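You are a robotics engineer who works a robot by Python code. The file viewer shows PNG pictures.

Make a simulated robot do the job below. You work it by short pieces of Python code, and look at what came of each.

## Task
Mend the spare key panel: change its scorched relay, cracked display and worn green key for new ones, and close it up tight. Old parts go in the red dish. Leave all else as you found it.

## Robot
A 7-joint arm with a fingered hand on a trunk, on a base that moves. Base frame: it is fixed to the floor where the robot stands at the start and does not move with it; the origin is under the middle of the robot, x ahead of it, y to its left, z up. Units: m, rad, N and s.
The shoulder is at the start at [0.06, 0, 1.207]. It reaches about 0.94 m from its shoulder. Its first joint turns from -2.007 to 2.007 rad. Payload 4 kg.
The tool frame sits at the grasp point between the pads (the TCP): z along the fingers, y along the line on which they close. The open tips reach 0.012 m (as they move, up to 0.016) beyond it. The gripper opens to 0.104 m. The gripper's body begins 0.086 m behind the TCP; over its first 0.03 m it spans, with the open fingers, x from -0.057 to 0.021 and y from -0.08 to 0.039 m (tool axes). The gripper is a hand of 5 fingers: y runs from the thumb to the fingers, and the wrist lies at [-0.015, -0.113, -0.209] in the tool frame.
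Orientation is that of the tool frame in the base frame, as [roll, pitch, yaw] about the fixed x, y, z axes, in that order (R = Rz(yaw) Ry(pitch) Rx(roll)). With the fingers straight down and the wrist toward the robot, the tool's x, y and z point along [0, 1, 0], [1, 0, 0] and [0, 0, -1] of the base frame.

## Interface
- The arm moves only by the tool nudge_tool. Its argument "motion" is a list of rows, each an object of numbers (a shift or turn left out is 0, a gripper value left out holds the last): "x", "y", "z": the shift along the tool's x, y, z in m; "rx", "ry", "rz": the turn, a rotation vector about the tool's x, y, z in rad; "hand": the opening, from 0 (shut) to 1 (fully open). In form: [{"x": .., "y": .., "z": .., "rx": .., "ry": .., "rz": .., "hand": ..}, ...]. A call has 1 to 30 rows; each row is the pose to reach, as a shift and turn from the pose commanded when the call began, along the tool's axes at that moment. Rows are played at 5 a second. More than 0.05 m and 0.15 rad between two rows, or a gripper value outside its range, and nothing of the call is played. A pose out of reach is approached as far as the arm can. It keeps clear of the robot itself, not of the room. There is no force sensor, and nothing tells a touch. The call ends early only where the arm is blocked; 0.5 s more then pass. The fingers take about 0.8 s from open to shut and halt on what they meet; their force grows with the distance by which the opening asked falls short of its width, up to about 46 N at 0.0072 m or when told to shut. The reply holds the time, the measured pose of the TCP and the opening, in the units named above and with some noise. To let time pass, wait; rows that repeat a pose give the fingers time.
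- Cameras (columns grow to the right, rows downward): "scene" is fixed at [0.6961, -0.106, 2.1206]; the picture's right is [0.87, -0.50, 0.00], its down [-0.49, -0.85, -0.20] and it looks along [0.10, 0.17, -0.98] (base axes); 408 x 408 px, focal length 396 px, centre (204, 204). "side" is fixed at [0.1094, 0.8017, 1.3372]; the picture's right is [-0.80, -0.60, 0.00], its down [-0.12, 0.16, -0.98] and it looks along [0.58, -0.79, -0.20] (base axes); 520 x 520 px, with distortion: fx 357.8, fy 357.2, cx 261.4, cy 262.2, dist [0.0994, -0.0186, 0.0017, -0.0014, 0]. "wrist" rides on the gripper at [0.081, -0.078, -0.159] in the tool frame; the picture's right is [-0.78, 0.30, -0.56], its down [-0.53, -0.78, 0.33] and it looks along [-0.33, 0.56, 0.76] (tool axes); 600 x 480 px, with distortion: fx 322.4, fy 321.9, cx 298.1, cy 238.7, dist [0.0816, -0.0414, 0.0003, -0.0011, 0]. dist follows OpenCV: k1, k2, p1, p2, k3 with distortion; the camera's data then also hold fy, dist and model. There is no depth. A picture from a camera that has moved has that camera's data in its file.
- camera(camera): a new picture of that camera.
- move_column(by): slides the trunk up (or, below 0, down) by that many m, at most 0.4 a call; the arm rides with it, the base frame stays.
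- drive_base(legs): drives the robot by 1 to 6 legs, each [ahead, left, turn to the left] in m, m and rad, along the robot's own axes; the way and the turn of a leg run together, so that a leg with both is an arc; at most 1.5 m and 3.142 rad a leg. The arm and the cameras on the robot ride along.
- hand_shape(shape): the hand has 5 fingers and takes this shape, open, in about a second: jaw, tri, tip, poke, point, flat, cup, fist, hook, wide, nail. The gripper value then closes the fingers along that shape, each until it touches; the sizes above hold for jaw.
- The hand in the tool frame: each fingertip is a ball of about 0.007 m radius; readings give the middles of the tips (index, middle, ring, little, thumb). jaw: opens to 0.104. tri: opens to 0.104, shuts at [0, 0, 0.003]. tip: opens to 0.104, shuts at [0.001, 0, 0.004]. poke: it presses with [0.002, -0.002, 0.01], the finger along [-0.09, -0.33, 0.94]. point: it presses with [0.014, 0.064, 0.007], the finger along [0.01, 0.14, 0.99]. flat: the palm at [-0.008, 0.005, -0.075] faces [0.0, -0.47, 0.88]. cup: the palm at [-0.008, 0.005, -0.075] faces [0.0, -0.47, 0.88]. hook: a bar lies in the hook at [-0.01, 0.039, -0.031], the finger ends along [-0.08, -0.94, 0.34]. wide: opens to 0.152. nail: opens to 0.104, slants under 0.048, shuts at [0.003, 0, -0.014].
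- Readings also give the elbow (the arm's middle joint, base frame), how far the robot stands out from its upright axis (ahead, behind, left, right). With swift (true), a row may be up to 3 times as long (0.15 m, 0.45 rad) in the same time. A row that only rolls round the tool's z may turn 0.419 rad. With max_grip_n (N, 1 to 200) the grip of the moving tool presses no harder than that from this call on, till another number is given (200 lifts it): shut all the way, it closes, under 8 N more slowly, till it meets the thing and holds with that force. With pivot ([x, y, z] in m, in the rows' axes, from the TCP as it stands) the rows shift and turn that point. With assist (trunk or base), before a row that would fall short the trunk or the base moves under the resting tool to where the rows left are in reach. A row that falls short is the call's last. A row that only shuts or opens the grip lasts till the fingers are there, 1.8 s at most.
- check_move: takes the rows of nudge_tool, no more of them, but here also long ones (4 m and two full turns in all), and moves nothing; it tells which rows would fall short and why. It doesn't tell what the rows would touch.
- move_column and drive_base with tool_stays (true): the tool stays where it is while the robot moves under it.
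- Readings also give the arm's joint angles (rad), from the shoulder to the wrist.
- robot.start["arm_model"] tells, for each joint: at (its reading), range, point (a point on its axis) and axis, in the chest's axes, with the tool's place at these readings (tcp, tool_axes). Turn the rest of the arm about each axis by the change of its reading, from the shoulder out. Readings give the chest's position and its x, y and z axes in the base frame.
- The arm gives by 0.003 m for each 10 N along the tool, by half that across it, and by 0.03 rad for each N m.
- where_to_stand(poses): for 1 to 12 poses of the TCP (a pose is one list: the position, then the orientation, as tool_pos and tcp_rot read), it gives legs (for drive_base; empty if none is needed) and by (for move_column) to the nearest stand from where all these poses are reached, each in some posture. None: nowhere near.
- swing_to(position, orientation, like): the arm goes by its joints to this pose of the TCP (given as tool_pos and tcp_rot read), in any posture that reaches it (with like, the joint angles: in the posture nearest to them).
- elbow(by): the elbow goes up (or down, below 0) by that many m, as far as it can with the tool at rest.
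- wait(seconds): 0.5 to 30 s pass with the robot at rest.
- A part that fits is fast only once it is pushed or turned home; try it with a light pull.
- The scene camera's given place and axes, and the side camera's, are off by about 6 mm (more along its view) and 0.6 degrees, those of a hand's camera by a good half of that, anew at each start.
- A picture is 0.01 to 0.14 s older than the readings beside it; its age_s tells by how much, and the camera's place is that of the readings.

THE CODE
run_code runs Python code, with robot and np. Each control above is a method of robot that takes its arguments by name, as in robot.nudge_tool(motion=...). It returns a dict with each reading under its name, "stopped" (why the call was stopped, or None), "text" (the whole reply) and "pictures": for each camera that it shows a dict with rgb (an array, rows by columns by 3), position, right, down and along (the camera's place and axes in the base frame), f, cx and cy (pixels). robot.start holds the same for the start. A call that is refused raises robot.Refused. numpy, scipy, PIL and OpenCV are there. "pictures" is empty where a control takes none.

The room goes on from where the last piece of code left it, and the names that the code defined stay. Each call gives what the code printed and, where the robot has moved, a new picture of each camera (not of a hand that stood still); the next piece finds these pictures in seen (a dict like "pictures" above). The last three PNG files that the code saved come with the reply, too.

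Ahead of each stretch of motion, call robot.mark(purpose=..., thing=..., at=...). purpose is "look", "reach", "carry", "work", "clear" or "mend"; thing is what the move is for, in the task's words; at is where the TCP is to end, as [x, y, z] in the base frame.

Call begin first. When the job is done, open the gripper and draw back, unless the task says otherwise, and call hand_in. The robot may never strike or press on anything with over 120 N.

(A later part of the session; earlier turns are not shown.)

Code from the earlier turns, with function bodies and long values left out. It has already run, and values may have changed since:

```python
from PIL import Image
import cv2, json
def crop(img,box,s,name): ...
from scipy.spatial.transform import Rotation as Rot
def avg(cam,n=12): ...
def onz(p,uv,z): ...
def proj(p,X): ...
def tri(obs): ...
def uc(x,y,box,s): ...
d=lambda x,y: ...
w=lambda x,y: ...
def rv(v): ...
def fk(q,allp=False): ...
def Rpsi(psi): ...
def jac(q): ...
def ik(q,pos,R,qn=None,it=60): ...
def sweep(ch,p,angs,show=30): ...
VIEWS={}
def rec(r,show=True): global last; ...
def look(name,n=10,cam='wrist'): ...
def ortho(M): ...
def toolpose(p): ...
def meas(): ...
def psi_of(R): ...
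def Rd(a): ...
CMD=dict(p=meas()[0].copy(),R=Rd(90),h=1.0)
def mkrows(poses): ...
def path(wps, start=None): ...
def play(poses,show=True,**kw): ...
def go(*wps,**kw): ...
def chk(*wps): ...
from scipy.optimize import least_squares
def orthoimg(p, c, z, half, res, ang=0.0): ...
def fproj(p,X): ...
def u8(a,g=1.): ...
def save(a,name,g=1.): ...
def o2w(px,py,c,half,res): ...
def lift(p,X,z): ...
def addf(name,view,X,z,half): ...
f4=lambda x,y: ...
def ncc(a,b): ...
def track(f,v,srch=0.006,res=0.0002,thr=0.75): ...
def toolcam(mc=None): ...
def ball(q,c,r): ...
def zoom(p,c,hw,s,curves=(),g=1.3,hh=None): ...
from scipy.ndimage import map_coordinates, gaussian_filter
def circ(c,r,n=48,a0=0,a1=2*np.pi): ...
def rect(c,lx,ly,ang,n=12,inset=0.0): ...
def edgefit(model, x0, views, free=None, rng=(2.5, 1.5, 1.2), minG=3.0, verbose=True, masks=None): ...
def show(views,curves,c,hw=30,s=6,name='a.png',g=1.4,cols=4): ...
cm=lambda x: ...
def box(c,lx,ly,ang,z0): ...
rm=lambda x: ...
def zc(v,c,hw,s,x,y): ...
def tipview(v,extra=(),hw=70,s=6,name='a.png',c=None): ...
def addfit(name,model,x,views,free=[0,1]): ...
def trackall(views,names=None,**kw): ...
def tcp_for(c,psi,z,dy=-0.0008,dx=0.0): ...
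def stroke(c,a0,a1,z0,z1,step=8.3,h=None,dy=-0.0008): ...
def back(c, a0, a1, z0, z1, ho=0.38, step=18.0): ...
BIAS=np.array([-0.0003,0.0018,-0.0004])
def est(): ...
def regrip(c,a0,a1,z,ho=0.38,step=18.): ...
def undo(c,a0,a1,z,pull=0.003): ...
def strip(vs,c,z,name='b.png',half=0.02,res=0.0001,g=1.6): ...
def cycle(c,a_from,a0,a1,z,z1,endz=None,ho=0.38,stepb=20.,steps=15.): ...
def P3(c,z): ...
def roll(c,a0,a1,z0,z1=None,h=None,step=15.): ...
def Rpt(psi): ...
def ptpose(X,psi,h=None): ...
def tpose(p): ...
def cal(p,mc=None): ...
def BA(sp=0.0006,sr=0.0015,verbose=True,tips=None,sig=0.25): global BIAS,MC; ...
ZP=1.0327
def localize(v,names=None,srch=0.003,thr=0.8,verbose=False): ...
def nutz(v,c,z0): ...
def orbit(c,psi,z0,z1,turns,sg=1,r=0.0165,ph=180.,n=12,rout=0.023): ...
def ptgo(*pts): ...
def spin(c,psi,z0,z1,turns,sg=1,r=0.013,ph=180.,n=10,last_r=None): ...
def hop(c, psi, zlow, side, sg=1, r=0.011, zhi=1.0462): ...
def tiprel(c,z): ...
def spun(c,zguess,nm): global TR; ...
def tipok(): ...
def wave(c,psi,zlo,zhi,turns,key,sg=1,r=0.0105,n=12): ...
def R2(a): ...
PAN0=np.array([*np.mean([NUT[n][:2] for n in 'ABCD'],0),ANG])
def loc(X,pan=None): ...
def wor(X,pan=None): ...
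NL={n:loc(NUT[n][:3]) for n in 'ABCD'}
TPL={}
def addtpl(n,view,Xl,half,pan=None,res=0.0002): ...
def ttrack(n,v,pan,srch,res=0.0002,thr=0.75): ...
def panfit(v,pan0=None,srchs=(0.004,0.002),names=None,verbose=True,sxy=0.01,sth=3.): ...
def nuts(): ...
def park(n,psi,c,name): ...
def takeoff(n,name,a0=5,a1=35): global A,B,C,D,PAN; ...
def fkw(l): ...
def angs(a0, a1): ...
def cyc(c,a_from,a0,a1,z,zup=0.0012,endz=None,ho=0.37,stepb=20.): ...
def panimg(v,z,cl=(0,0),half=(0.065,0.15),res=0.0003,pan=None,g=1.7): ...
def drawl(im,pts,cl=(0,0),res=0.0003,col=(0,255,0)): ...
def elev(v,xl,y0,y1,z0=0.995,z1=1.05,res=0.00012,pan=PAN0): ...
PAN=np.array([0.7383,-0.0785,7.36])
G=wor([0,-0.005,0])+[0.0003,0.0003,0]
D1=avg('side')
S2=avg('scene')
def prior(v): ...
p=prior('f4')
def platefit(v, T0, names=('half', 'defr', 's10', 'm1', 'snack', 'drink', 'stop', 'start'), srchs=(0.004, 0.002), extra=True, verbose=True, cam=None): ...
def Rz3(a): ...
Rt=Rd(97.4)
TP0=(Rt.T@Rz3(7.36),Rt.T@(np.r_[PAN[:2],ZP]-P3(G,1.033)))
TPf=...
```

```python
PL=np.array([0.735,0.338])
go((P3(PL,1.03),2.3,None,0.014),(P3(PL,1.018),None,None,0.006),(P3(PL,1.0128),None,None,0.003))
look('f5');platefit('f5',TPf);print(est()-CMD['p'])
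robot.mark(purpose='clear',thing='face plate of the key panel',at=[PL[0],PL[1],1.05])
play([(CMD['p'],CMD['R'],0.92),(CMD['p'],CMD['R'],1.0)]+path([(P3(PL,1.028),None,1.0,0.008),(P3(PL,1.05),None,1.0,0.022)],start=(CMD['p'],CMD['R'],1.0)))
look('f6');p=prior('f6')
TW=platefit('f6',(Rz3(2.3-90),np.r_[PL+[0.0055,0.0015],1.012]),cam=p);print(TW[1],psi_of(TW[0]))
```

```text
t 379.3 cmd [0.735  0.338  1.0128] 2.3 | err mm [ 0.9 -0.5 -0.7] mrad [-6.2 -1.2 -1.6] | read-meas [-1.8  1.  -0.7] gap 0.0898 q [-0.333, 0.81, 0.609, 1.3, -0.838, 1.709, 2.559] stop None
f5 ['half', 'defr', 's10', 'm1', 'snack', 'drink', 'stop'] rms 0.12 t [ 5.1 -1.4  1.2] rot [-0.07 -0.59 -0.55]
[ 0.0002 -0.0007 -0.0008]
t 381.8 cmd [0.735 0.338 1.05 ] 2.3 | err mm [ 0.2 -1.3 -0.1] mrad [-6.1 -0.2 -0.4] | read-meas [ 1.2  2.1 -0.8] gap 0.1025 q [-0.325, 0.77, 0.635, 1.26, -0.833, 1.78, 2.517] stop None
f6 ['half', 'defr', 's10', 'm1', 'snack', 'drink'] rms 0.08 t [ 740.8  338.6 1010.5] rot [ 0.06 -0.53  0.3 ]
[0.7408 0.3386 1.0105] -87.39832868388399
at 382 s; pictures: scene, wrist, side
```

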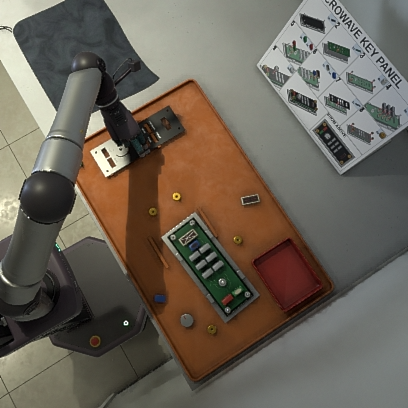

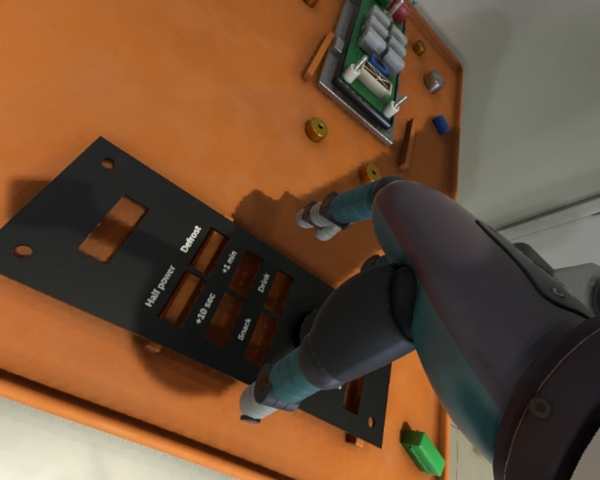

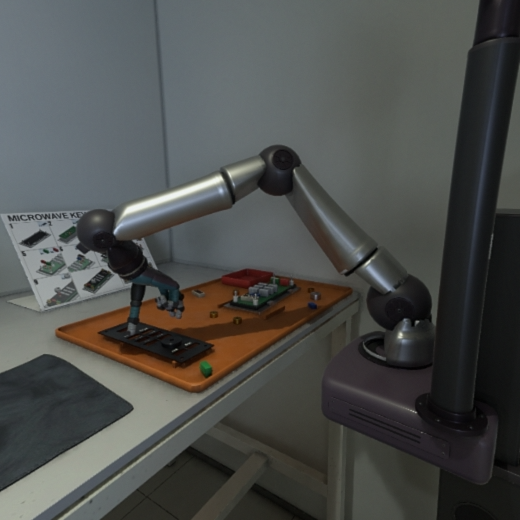

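```python
RO=wor([0,0.067,1.029]);robot.mark(purpose='reach',thing='scorched relay',at=[RO[0],RO[1],1.03])
r=rec(robot.hand_shape(shape='tip'),False);CMD['h']=1.0;print(r['fingertips'])
go(([0.733,0.29,1.08],8,0.9,0.04),([0.72,0.02,1.085],45,0.6,0.04))
look('r0',14)
go((P3(RO,1.065),97.4,0.46,0.03))
look('r1',14);print(last['fingertips'],last['elbow'])
prior('r0');prior('r1')
Image.fromarray(u8(VIEWS['r0']['f32'][100:,:460],1.4)).resize((1380,1140),Image.LANCZOS).save('a.png')
Image.fromarray(u8(VIEWS['r1']['f32'][100:,60:520],1.4)).resize((1380,1140),Image.LANCZOS).save('b.png')
```

```text
[[-0.0003, 0.0566, 0.0028], [-0.0085, -0.0043, -0.0422], [-0.0255, -0.0072, -0.0551], [-0.0363, -0.0084, -0.0622], [-0.0009, -0.0592, 0.0027]]
t 385.2 cmd [0.72  0.02  1.085] 45.0 | err mm [ 0.5 -2.3  1.2] mrad [-2.3 -3.5 -0.6] | read-meas [-0.8  1.6 -1.9] gap 0.0609 q [0.541, 0.098, 0.536, 1.998, -0.78, 0.716, 1.281] stop None
t 387.7 cmd [ 0.7297 -0.0121  1.065 ] 97.4 | err mm [ 0.3 -1.3  0.7] mrad [ 3.5 -7.5 -1.1] | read-meas [ 1.8  1.4 -1.1] gap 0.0478 q [1.255, 0.271, 0.96, 1.969, 0.185, 0.442, -0.649] stop None
[[-0.0001, 0.0312, 0.0035], [-0.0092, -0.0044, -0.0476], [-0.0256, -0.0064, -0.0557], [-0.0372, -0.0076, -0.0616], [-0.0003, -0.0315, 0.0028]] [0.3228, 0.0126, 1.4529]
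at 388 s; pictures: scene, wrist, side, a.png, b.png
```

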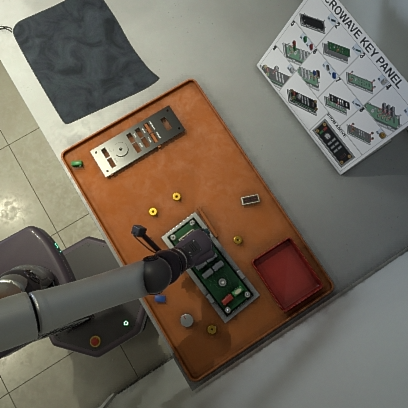

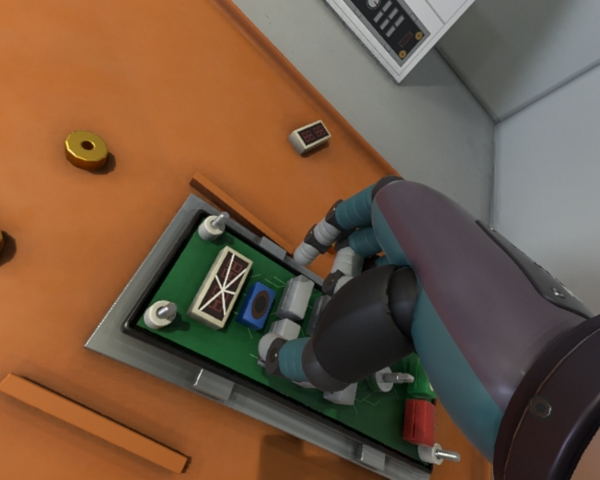

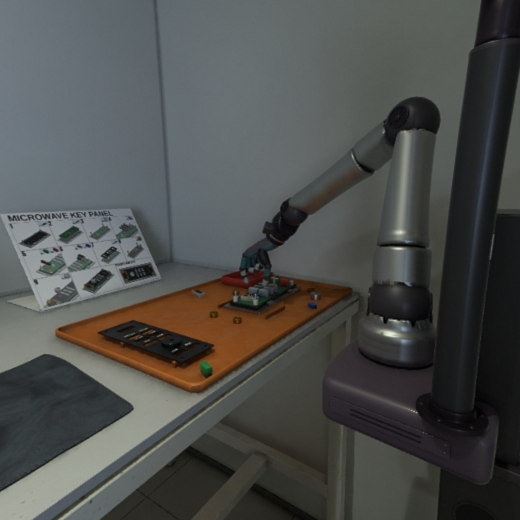

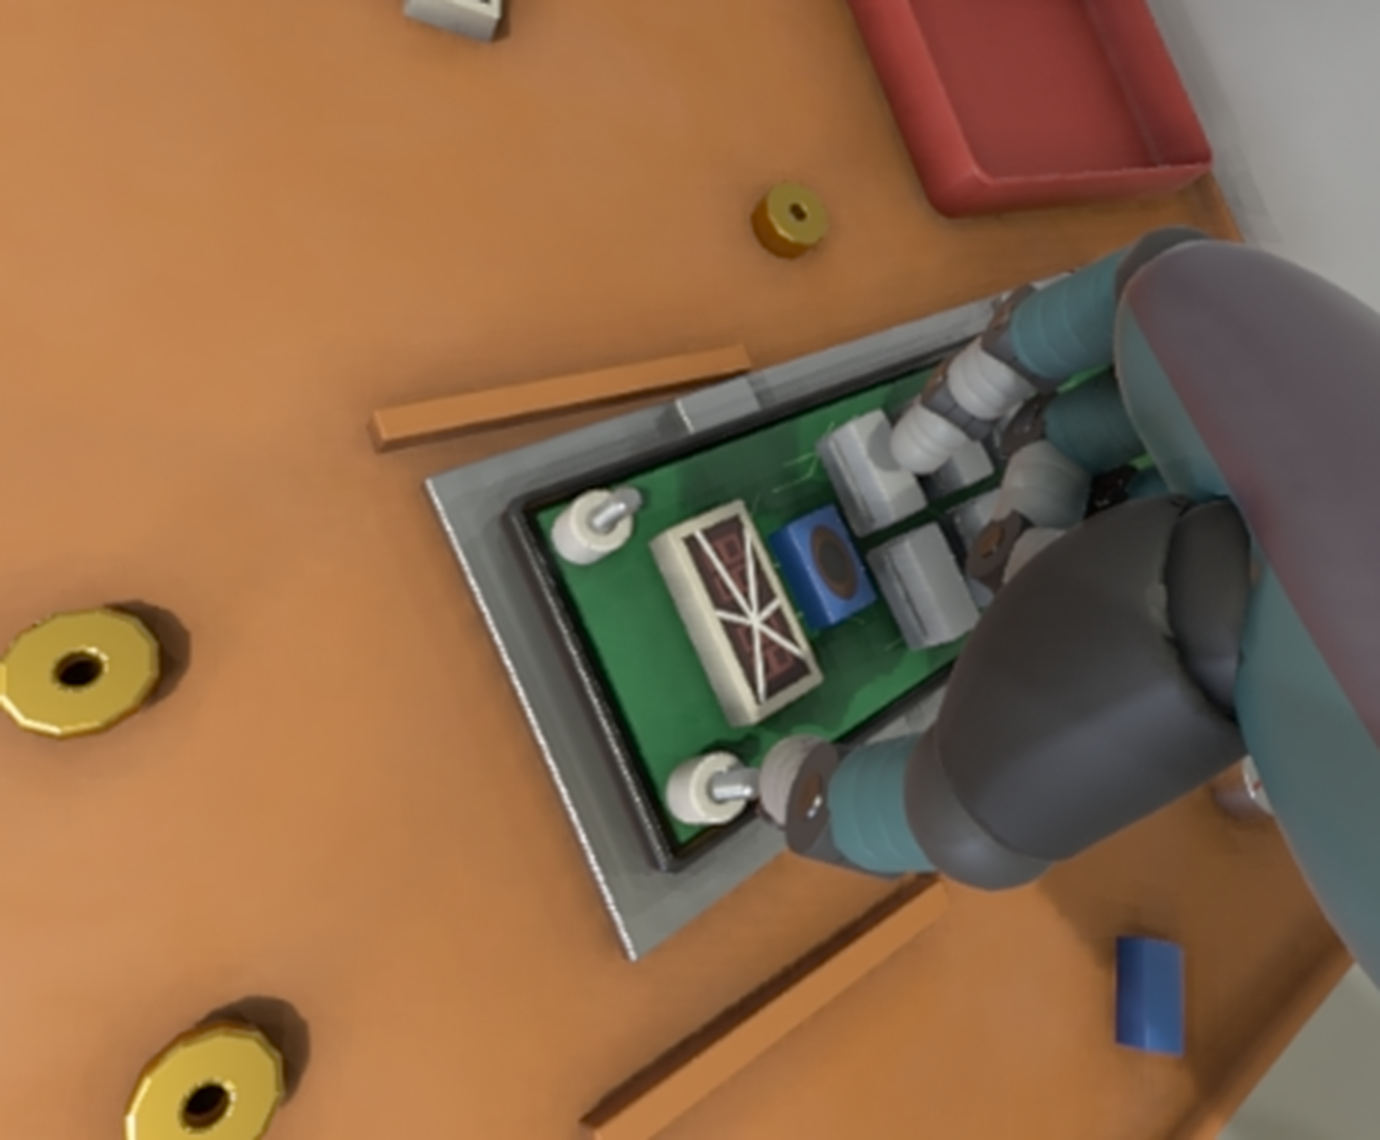

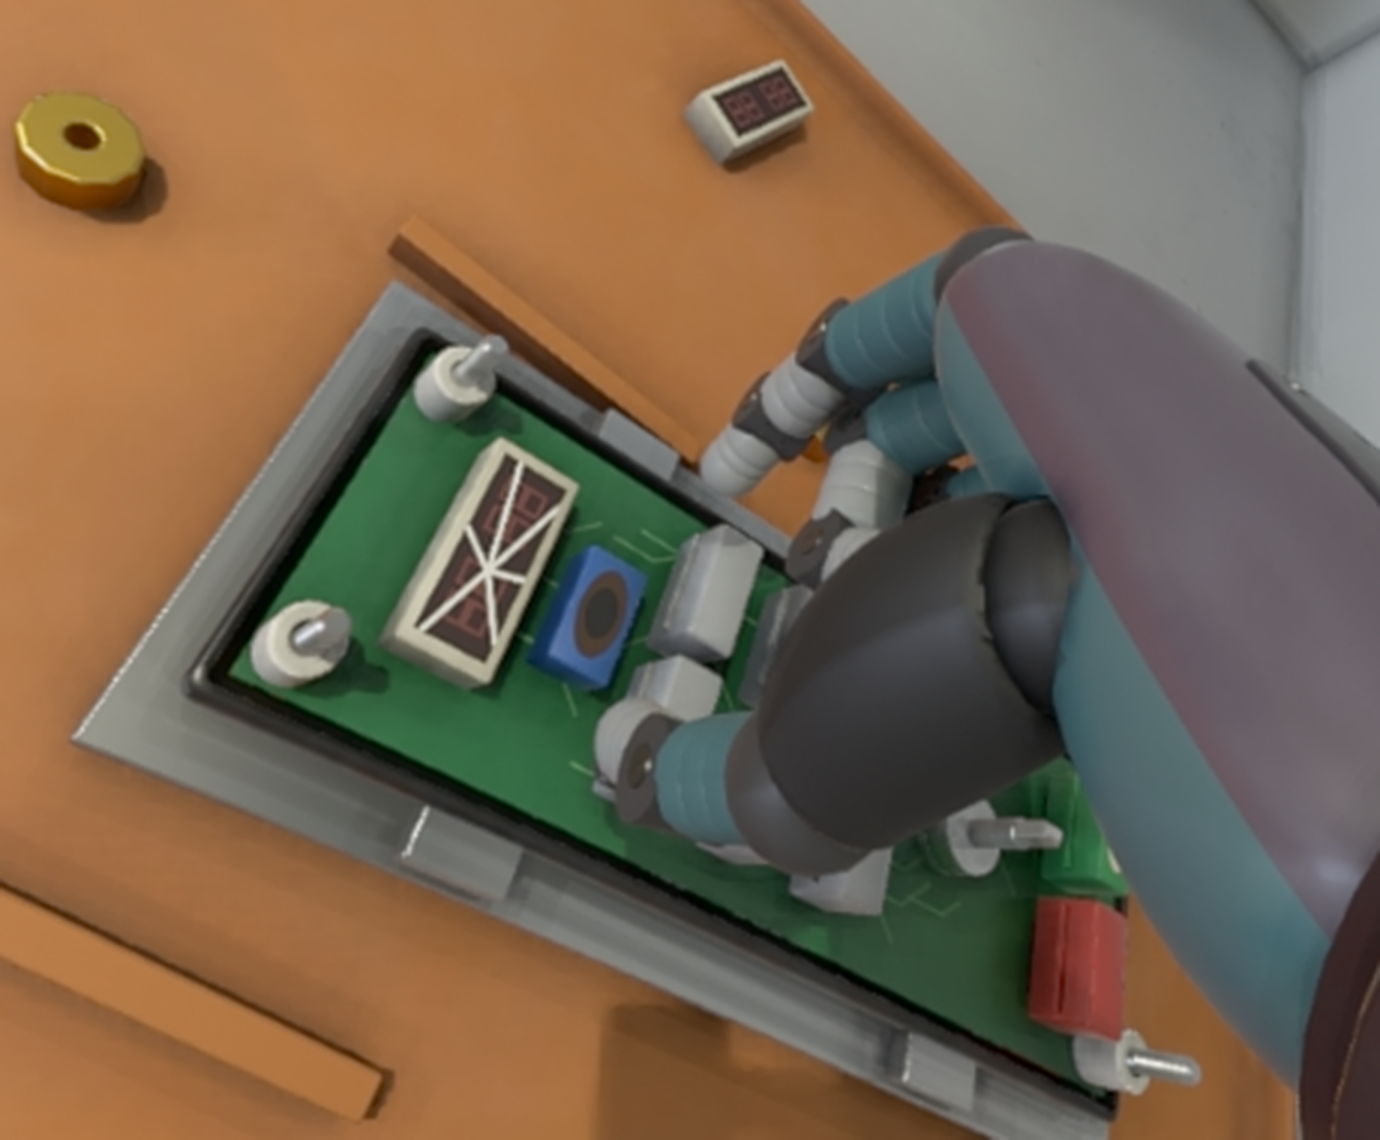

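```python
def rsides(c,lx,ly,ang,inset=0.15,n=12):
    r_=rect(c,lx,ly,ang,n=n,inset=inset);return [r_[i*n:(i+1)*n] for i in range(4)]
pm=lambda x:[wor(cu) for cu in rsides(x[:3],x[3],x[4],x[5])]
pc=lambda x:[wor(circ(x[:3],x[3]))]
vs=['r0','r1']
def both(uv0,uv1): return loc(tri([(cal(VIEWS['r0']),np.array(uv0)),(cal(VIEWS['r1']),np.array(uv1))])[0])
c0=lambda x,y:uc(x,y,(0,100),3);c1=lambda x,y:uc(x,y,(60,100),3)
xr=both(c0(835,562),c1(600,614));xd=both(c0(754,614),c1(490,570));print(xr,xd)
print('jig',both(c0(427,481),c1(395,282)),both(c0(632,960),c1(72,738)))
OREL=edgefit(pm,[xr[0],xr[1],xr[2],0.028,0.016,0],vs,free=[0,1,2,3,4],rng=(3,2,1.2))
ODIS=edgefit(pm,[0,0.096,xd[2],0.05,0.024,0],vs,free=[0,1,2,3,4],rng=(3,2,1.2))
SPA=edgefit(pc,[*NL['A'][:2],1.0297,0.007],vs,rng=(2.5,1.5,1.2));SPB=edgefit(pc,[*NL['B'][:2],1.0297,0.007],vs,rng=(2.5,1.5,1.2))
K1=edgefit(pm,[0.0172,0.045,1.0377,0.029,0.0135,0],['r1','f1','f0'],free=[0,1,2,3,4],rng=(2.5,1.5,1.2))
cur=pm(OREL)+pm(ODIS)+pc(SPA)+pc(SPB)+pm(K1)
show(vs,cur,wor([0,0.088,1.028]),hw=90,s=4.2,g=1.3)
```

```text
[0.     0.0689 1.0314] [-0.0023  0.095   1.0286]
jig [0.0593 0.1436 1.0068] [-0.058   0.1441  1.0055]
fit [0.0004 0.0689 1.0305 0.0277 0.016  0.    ] n 96 med 0.08
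fit [0.0005 0.0976 1.0306 0.0494 0.0238 0.    ] n 84 med 0.07
fit [-0.0319  0.121   1.0317  0.007 ] n 80 med 0.2
fit [0.033  0.121  1.0315 0.007 ] n 85 med 0.17
fit [0.0171 0.0451 1.039  0.0297 0.0137 0.    ] n 133 med 0.27
at 388 s; pictures: a.png
```

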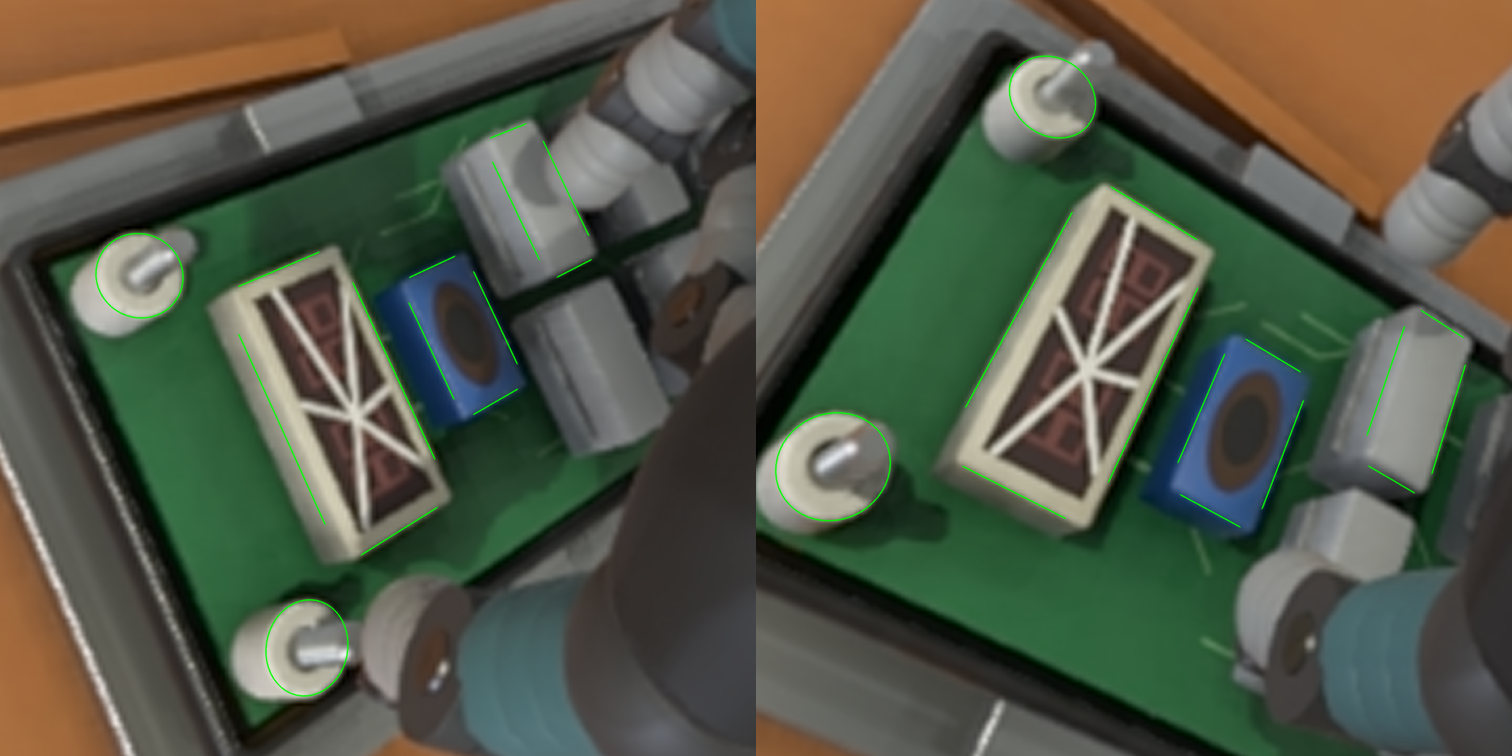

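```python
def edges(p,cu,R_,minG=4.):
    img=p['f32'];H,W=img.shape[:2]
    uv=fproj(p,cu);t=np.gradient(uv,axis=0);t/=np.linalg.norm(t,axis=1)[:,None]+1e-9;nr=np.stack([-t[:,1],t[:,0]],1)
    ss=np.arange(-R_-.5,R_+.51,0.125);pts=uv[:,None,:]+ss[None,:,None]*nr[:,None,:]
    prof=np.stack([map_coordinates(img[...,c],[pts[...,1],pts[...,0]],order=3,prefilter=False,mode='nearest') for c in range(3)],-1)
    g=np.linalg.norm(prof[:,8:]-prof[:,:-8],axis=2);sg=ss[4:-4];k=g.argmax(1)
    ok=(k>0)&(k<len(sg)-1)&(g.max(1)>minG)&(uv[:,0]>3)&(uv[:,0]<W-3)&(uv[:,1]>3)&(uv[:,1]<H-3)
    return ok,uv+sg[k][:,None]*nr,nr
# mask of the hand in the picture: fixed body outline plus capsules round the finger chains
BODY=np.array([(600,480),(490,480),(470,440),(425,385),(412,352),(345,395),(325,400),(298,385),(298,340),(320,300),(350,268),(372,250),(368,205),(380,175),(410,176),(470,200),(540,258),(600,310)],np.int32)
def handmask(v):
    m=np.zeros((480,600),np.uint8);cv2.fillPoly(m,[BODY],1);q=toolcam();st=VIEWS[v]['st'];tips=np.array(st['fingertips'])
    for i,root,w_ in((0,(385,195),34),(1,(385,222),34),(4,(320,365),46)):
        c=fproj(q,tips[i])[0];cv2.line(m,tuple(np.round(c).astype(int)),root,1,w_)
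        if i==0:cv2.polylines(m,[np.array([np.round(c),(325,200),root],np.int32)],False,1,30)
    cv2.fillPoly(m,[np.array([(318,275),(330,240),(380,215),(380,280),(330,300)],np.int32)],1)
    return m>0
def jointfit(model,x0,sd,views,rng=(2.5,1.5,1.2),verbose=True,sig=0.6,fixe=False):
    # model(x,v)-> list of polylines (world); sd: prior sd per parameter (0 = fixed)
    x0=np.array(x0,float);sd=np.array(sd,float);fr=np.where(sd>0)[0];x=x0.copy();MK={v:handmask(v) for v in views}
    RD={v:(np.array(VIEWS[v]['st']['tool_pos'])-BIAS-toolpose(VIEWS[v])[0])/2 for v in views}
    E={v:VIEWS[v].get('e',np.r_[RD[v],0,0,0]).copy() for v in views}
    def cam(v,e):
        q={k:VIEWS[v][k] for k in('f','fy','cx','cy','dist','position','right','down','along','rgb','f32')};q['e']=e;return cal(q)
    for R_ in rng:
        obs={}
        for v in views:
            p=cam(v,E[v]);o=[edges(p,cu,R_) for cu in model(x,v)];ok=np.concatenate([a[0] for a in o]);t=np.concatenate([a[1] for a in o]);nr=np.concatenate([a[2] for a in o])
            ti=np.clip(np.round(t).astype(int),0,[599,479]);ok&=~MK[v][ti[:,1],ti[:,0]];obs[v]=(ok,t[ok],nr[ok])
        nf=len(fr)
        def res(y):
            xx=x0.copy();xx[fr]=x0[fr]+y[:nf]*sd[fr];r=[y[:nf]];rr=[]
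            for i,v in enumerate(views):
                u=y[nf+6*i:nf+6*i+6];e=E[v] if fixe else np.r_[RD[v]+u[:3]*0.00045,u[3:]*0.0013];r.append(u);ok,t,nr=obs[v]
                d=((fproj(cam(v,e),np.concatenate(model(xx,v))[ok])-t)*nr).sum(1)
                rr.append(np.sign(d)*np.sqrt(np.log1p((d/0.35)**2))*0.35/sig)
            return np.concatenate(r+rr)
        y0=np.r_[(x-x0)[fr]/sd[fr],np.concatenate([np.r_[(E[v][:3]-RD[v])/0.00045,E[v][3:]/0.0013]*(not fixe) for v in views])]
        s=least_squares(res,y0,max_nfev=20);x[fr]=x0[fr]+s.x[:nf]*sd[fr]
        if not fixe:
            for i,v in enumerate(views):u=s.x[nf+6*i:nf+6*i+6];E[v]=np.r_[RD[v]+u[:3]*0.00045,u[3:]*0.0013]
    for v in views:VIEWS[v]['e']=E[v]
    if verbose:print('joint',np.round(x*1e3,2),'n',[int(obs[v][0].sum()) for v in views],'med',round(float(np.median(np.abs(s.fun[len(y0):]))*sig),2))
    return x
# keys, from views already tied to the labels
def keycurves(k,pan,which=None):
    kx,ky,dy,z,lx,ly,gy=k;out=[]
    for j,y in enumerate((ky,ky-dy,ky-2*dy,gy)):
        for sx in(-1,1):
            if which is None or (j,sx) in which:out+=[wor(cu,pan) for cu in rsides([sx*kx,y,z],lx,ly,0,n=6)]
    return out
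kv=['w4','w5','k0','a0','b1','c1','d0','d1','p0','k5','f0','f1','t0A','c2']
def kmodel(x,v): return keycurves(x[:7],VIEWS[v].get('pan',PAN0) if v[0] in 'ft' or v=='c2' else PAN0+[x[7],x[8],x[9]*1e3])
KEY=jointfit(kmodel,[0.0172,0.045,0.029,1.0378,0.0297,0.0137,-0.0985,0,0,0],[.002,.002,.001,.002,.002,.002,.002,.001,.001,0.0002],kv,fixe=True)[:7]
def board(x,v):
    pan=np.r_[x[:2],x[2]*1e3];o=keycurves(KEY,pan,[(0,-1),(0,1)] if v in('r0','r1') else None)
    for n in 'ABCD':o+=[wor(circ([*NL[n][:2],x[3]],0.007,24),pan)]
    o+=[wor(cu,pan) for cu in rsides(x[4:7],x[7],x[8],0)]+[wor(cu,pan) for cu in rsides(x[9:12],x[12],x[13],0)]
    return o
xb=jointfit(board,[*PAN[:2],PAN[2]*1e-3,1.0300,0,0.0689,1.029,0.0277,0.016,0,0.0976,1.029,0.0494,0.0238],[.0004,.0004,.0001,.0005]+[.003]*10,['r0','r1'])
print([np.round((tpose(VIEWS[v])[0]-VIEWS[v]['st']['cmd'][0])*1e3,1) for v in vs])
show(vs,board(xb,'r0'),wor([0,0.088,1.028]),hw=90,s=4.2,g=1.3)
```

```text
joint [  17.53   44.53   28.99 1037.02   29.92   12.83  -98.57   -0.38    0.29   -0.22] n [168, 112, 22, 123, 62, 153, 87, 138, 186, 61, 147, 143, 176, 155] med 0.21
joint [ 738.77  -78.67    7.23 1029.25   -0.03   68.27 1028.28   28.03   16.14   -0.06   97.27 1028.27   49.95   24.13] n [155, 185] med 0.1
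[array([ 0.5, -2. ,  0.1]), array([ 0.6, -1.3,  0.5])]
at 388 s; pictures: a.png
```

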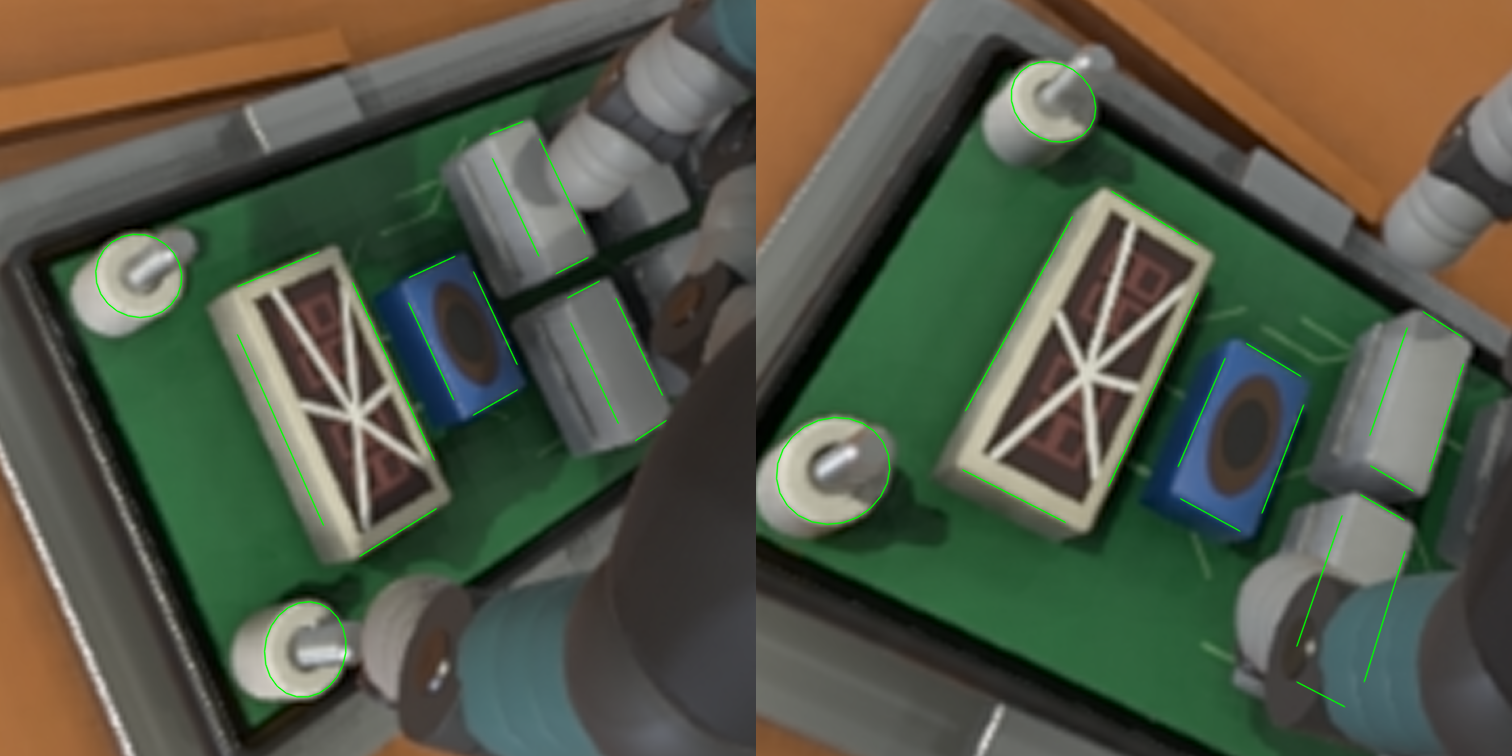

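```python
PAN=np.array([0.7386,-0.0787,7.28]);SPZ=1.0293
RL=np.array([0,0.0683,1.0283]);DL=np.array([0,0.0973,1.0283]);GL=np.array([0.0175,-0.0986,1.0370])
RO=wor(RL);cor=np.array([-0.0004,0.0009,0]);ps=90+PAN[2]
go((P3(RO,1.042)+cor,ps,0.38,0.012),(P3(RO,1.029)+cor,ps,0.37,0.005))
look('r2');prior('r2');print('hand-seat',tpose(VIEWS['r2'])[0]-RO,last['fingertips'])
go((None,None,0.0),max_grip_n=14)
look('r3');prior('r3');print(last['fingertips'])
robot.mark(purpose='work',thing='scorched relay',at=[RO[0],RO[1],1.05])
p0_=CMD['p'].copy();go((p0_+[0,0,0.010],None,None,0.0025))
look('r4');prior('r4');print(last['fingertips'],est()-CMD['p'])
Image.fromarray(np.hstack([tipview(v,pm([*RL,0.028,0.016,0]),hw=60,s=4,name=None) for v in('r2','r3','r4')])).save('a.png')
```

```text
t 389.2 cmd [ 0.7295 -0.0101  1.029 ] 97.3 | err mm [ 0.7  0.8 -0.8] mrad [ 3.2 -4.1  0.8] | read-meas [-0.7  0.7  1.1] gap 0.0365 q [1.18, 0.339, 0.897, 2.019, 0.131, 0.328, -0.628] stop None
hand-seat [0.0001 0.0012 0.0008] [[-0.0002, 0.0265, 0.004], [-0.0092, -0.0044, -0.0476], [-0.0256, -0.0064, -0.0557], [-0.0355, -0.0077, -0.0615], [-0.0011, -0.0267, 0.0031]]
t 390.7 cmd [ 0.7295 -0.0101  1.029 ] 97.3 | err mm [ 0.7  0.6 -1.2] mrad [ 3.  -4.8  0.5] | read-meas [-0.7  0.7  1.2] gap 0.0226 q [1.18, 0.34, 0.897, 2.021, 0.131, 0.326, -0.63] stop None
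[[0.0016, 0.0175, 0.0034], [-0.0089, -0.0026, -0.0536], [-0.0254, -0.0071, -0.0627], [-0.0362, -0.0084, -0.0665], [0.0, -0.0189, 0.0029]]
t 391.9 cmd [ 0.7295 -0.0101  1.039 ] 97.3 | err mm [-0.4 -0.3 -1.1] mrad [ 2.4 -4.7  0.1] | read-meas [ 0.4  1.3 -0.2] gap 0.0229 q [1.201, 0.321, 0.915, 2.007, 0.147, 0.358, -0.635] stop None
[[0.0016, 0.0175, 0.0034], [-0.008, -0.0019, -0.0593], [-0.0248, -0.004, -0.0659], [-0.0369, -0.0058, -0.07], [0.0, -0.0189, 0.0029]] [ 0.0001 -0.0005 -0.0009]
at 392 s; pictures: scene, wrist, side, a.png
```

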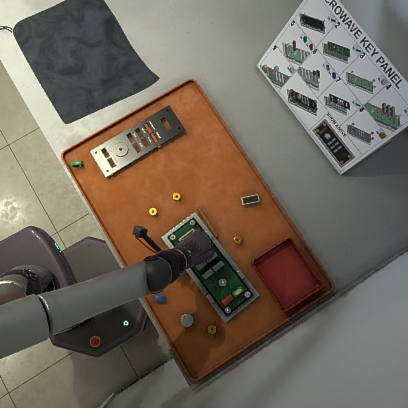

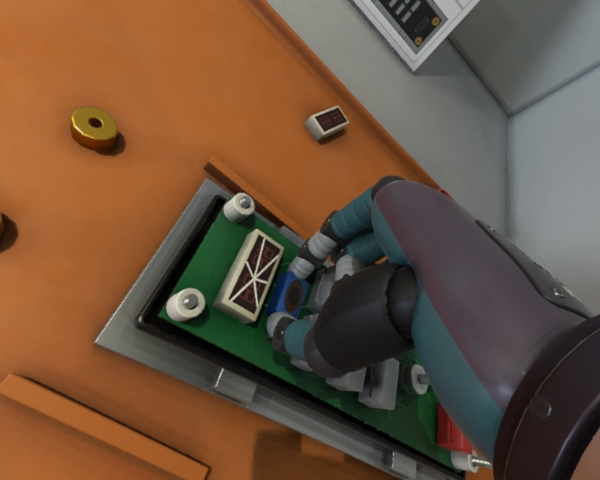

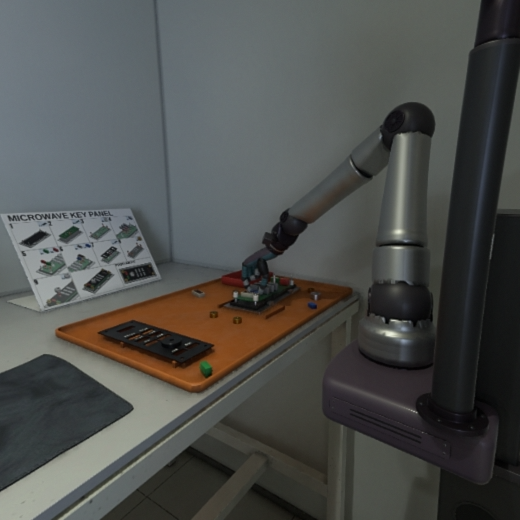

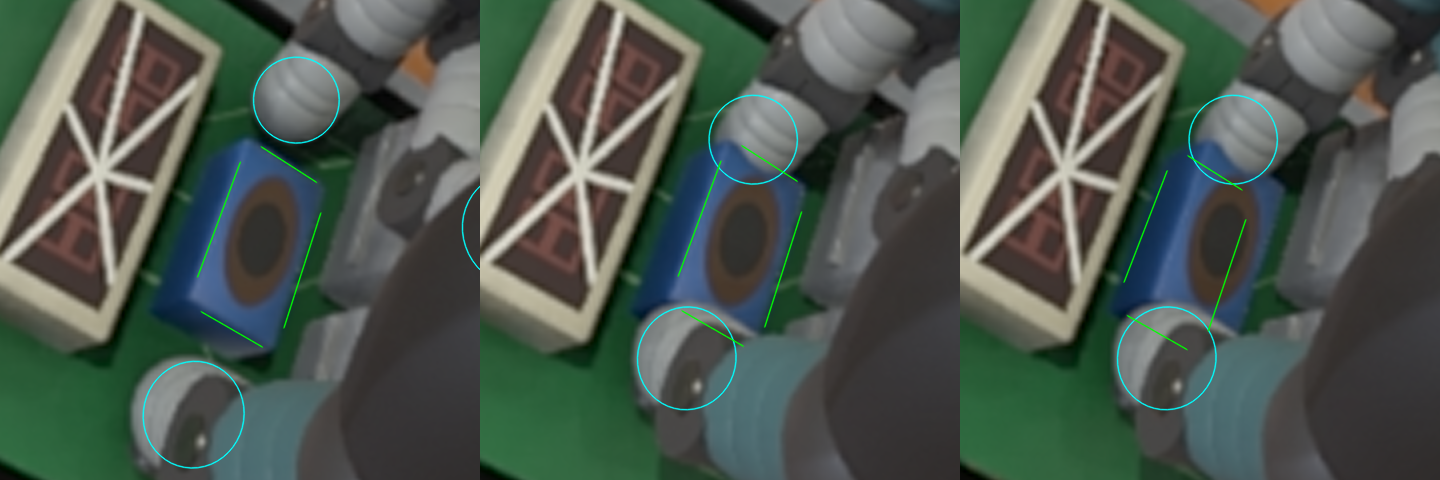

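```python
DI={'relay':np.array([0.885,-0.158]),'disp':np.array([0.905,-0.225]),'key':np.array([0.93,-0.16])}
robot.mark(purpose='carry',thing='scorched relay',at=[*DI['relay'],1.013])
go((p0_+[0,0,0.03],None,None,0.01),(p0_+[0.012,-0.012,0.045],92,None,0.02),max_grip_n=8)
look('r5',16);prior('r5')
go((P3(DI['relay'],1.06),65,None,0.04))
look('r6');p=prior('r6')
show(['r5'],[],wor([0,0.068,1.018]),hw=50,s=10,g=1.3)
save(orthoimg(cal(VIEWS['r5']),wor([0,0.068,0]),1.0175,(0.03,0.02),0.00006,np.radians(PAN[2])),'b.png',1.3)
Image.fromarray(np.hstack([u8(orthoimg(prior('d3'),(0.905,-0.195),z,(0.08,0.10),0.0004),1.3) for z in(1.0,1.024)]+[u8(orthoimg(prior('d2'),(0.905,-0.195),z,(0.08,0.10),0.0004),1.3) for z in(1.024,)])).save('c.png')
```

```text
t 393.4 cmd [ 0.7415 -0.0221  1.074 ] 92.0 | err mm [-0.2  0.1 -0.5] mrad [ 1.9 -2.6  0.2] | read-meas [0.4 0.4 0.2] gap 0.0045 q [1.148, 0.253, 0.852, 1.927, 0.124, 0.445, -0.501] stop None
t 395.1 cmd [ 0.885 -0.158  1.06 ] 65.0 | err mm [ 0.6  0.3 -0.4] mrad [-3.5 -3.1  2.2] | read-meas [-0.8  1.   1. ] gap 0.0 q [0.588, 0.635, 0.244, 1.328, -0.278, 0.557, 0.185] stop None
at 395 s; pictures: scene, wrist, side, a.png, b.png, c.png
```

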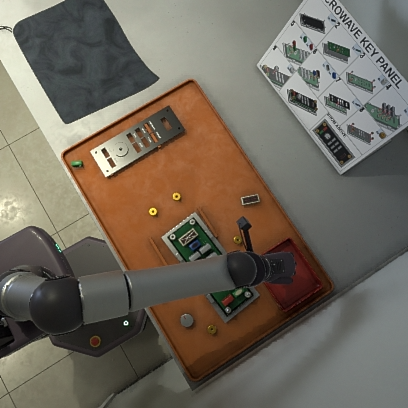

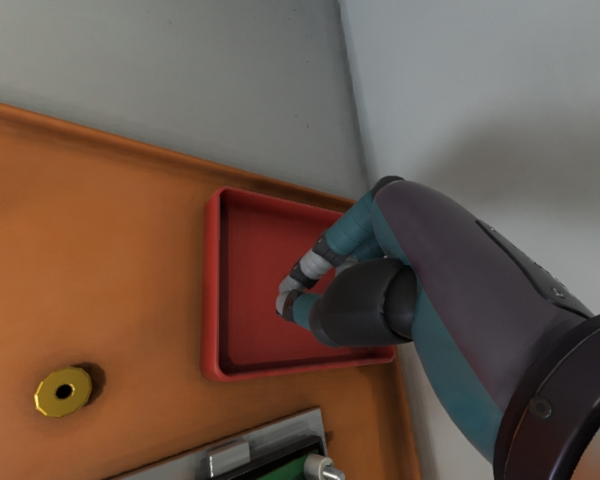

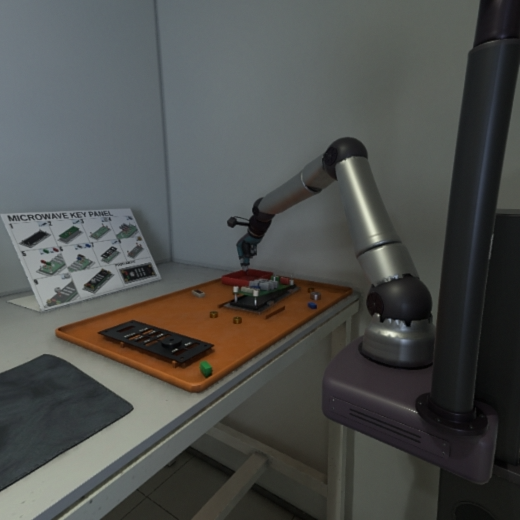

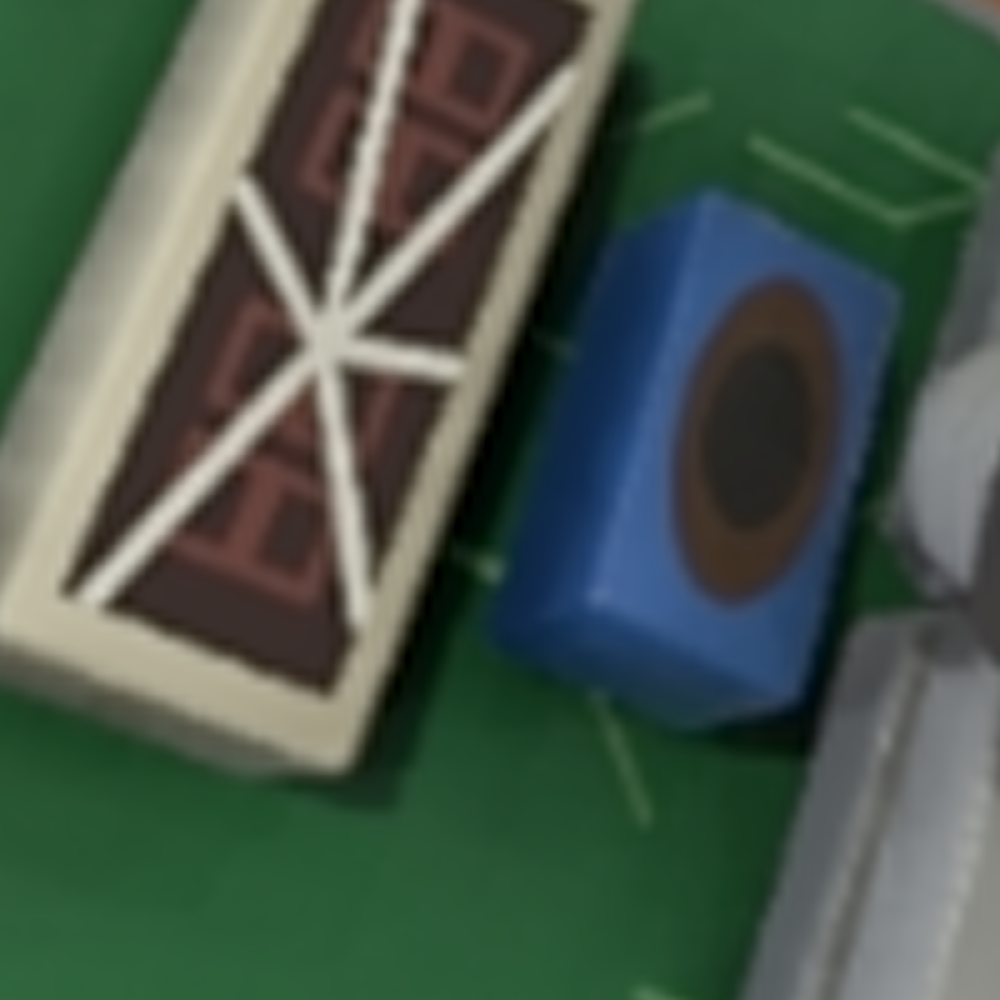

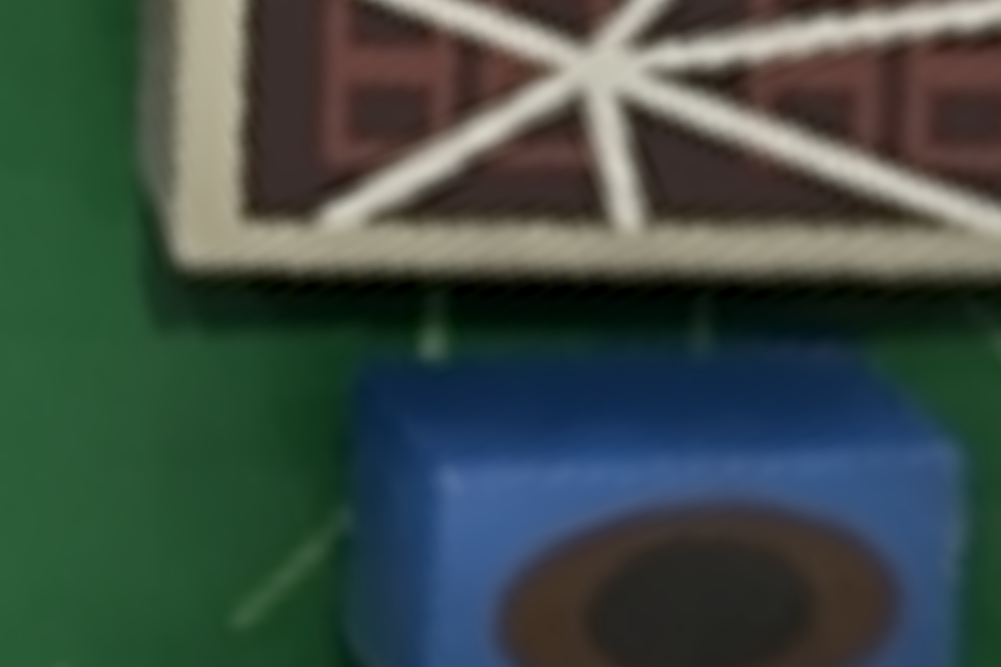

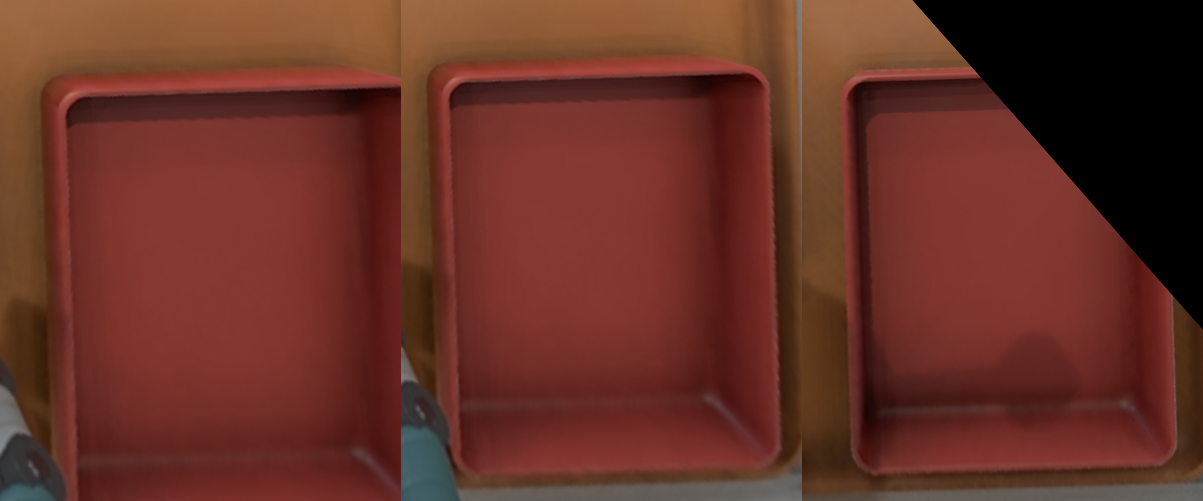

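```python
def board0(x,v,parts=True):
    pan=np.r_[x[:2],x[2]*1e3];o=keycurves(KEY,pan)
    for n in 'ABCD':o+=[wor(circ([*NL[n][:2],SPZ],0.007,24),pan)]
    return o,pan
def m5(x,v):
    o,pan=board0(x,v)
    return o+[wor(cu,pan) for cu in rsides(DL,0.05,0.024,0)]+[wor(cu,pan) for cu in rsides(x[3:6],0.028,0.016,x[6])]
for z0 in(1.0283,1.032):
    x=jointfit(m5,[*PAN[:2],PAN[2]*1e-3,0,0.0683,z0,0.0],[.0004,.0004,.0001,.001,.001,.004,.1],['r5'],rng=(4,2.5,1.5))
show(['r5'],m5(x,'r5'),wor([0,0.075,1.025]),hw=70,s=7,g=1.3)
S2=avg('scene');save(orthoimg(S2,wor([0,0.075,0]),1.028,(0.06,0.05),0.00015,np.radians(PAN[2])),'b.png',1.3)
print(VIEWS['r5']['st']['fingertips'])
```

```text
joint [ 738.35  -79.35    7.32    0.79   68.78 1027.96   -2.29] n [112] med 0.34
joint [ 738.55  -79.31    7.22    1.97   69.67 1030.9    -5.2 ] n [118] med 0.35
[[0.0005, 0.0103, 0.0036], [-0.0077, -0.0042, -0.0478], [-0.0257, -0.007, -0.056], [-0.0359, -0.008, -0.0623], [0.0007, -0.0111, 0.0046]]
at 395 s; pictures: a.png, b.png
```

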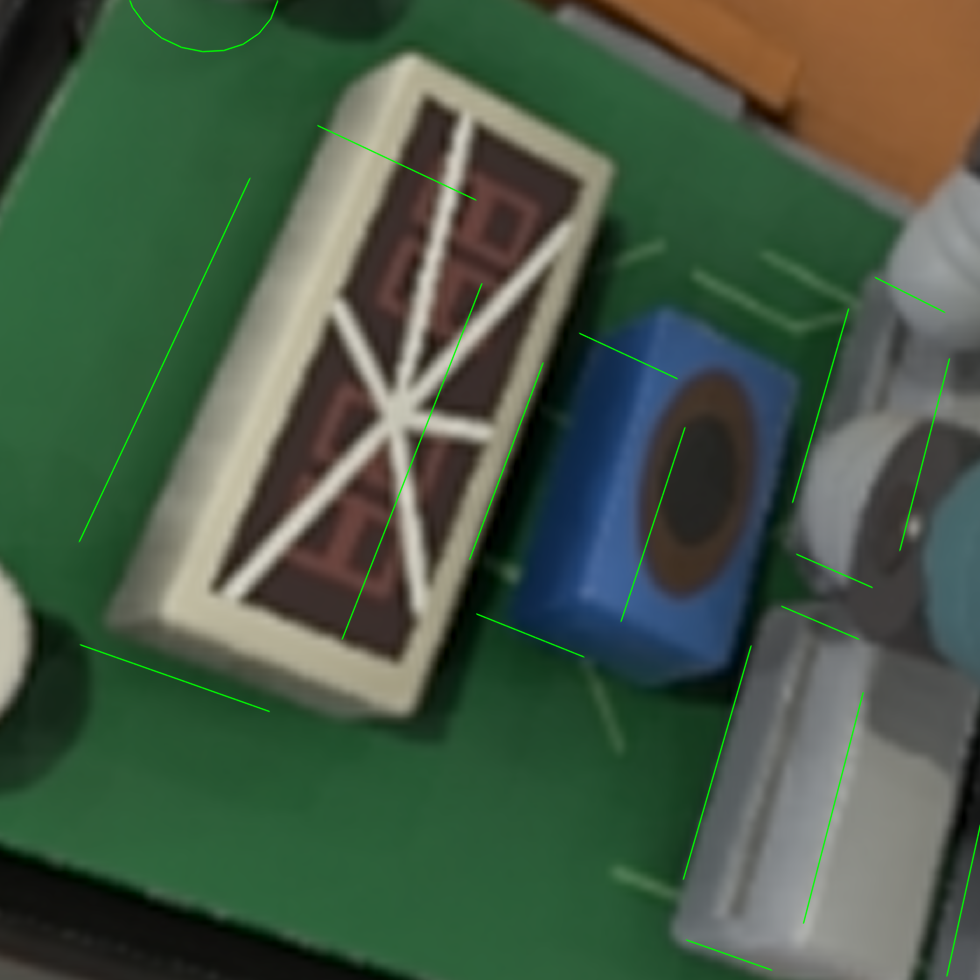

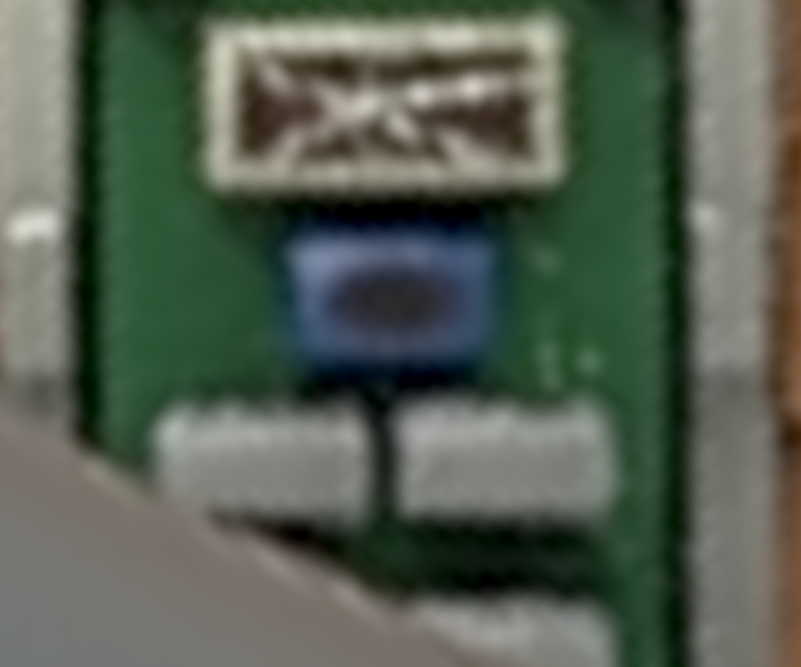

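```python
D2=avg('side',30);crop(u8(D2['f32'],1.3),(212,262,312,322),13,'a.png')
Image.fromarray(np.hstack([u8(VIEWS[v]['f32'][120:480,90:520],1.4) for v in('r3','r4','r5')])).resize((1935,540),Image.LANCZOS).save('b.png')
p=prior('r6');cur=[wor(circ([*NL['D'][:2],z],r_)) for z,r_ in((SPZ,0.007),(1.0462,0.003))]
Image.fromarray(zoom(p,(290,440),75,7,[fproj(p,c_) for c_ in cur],hh=40)).save('c.png')
```

```text
at 395 s; pictures: a.png, b.png, c.png
```

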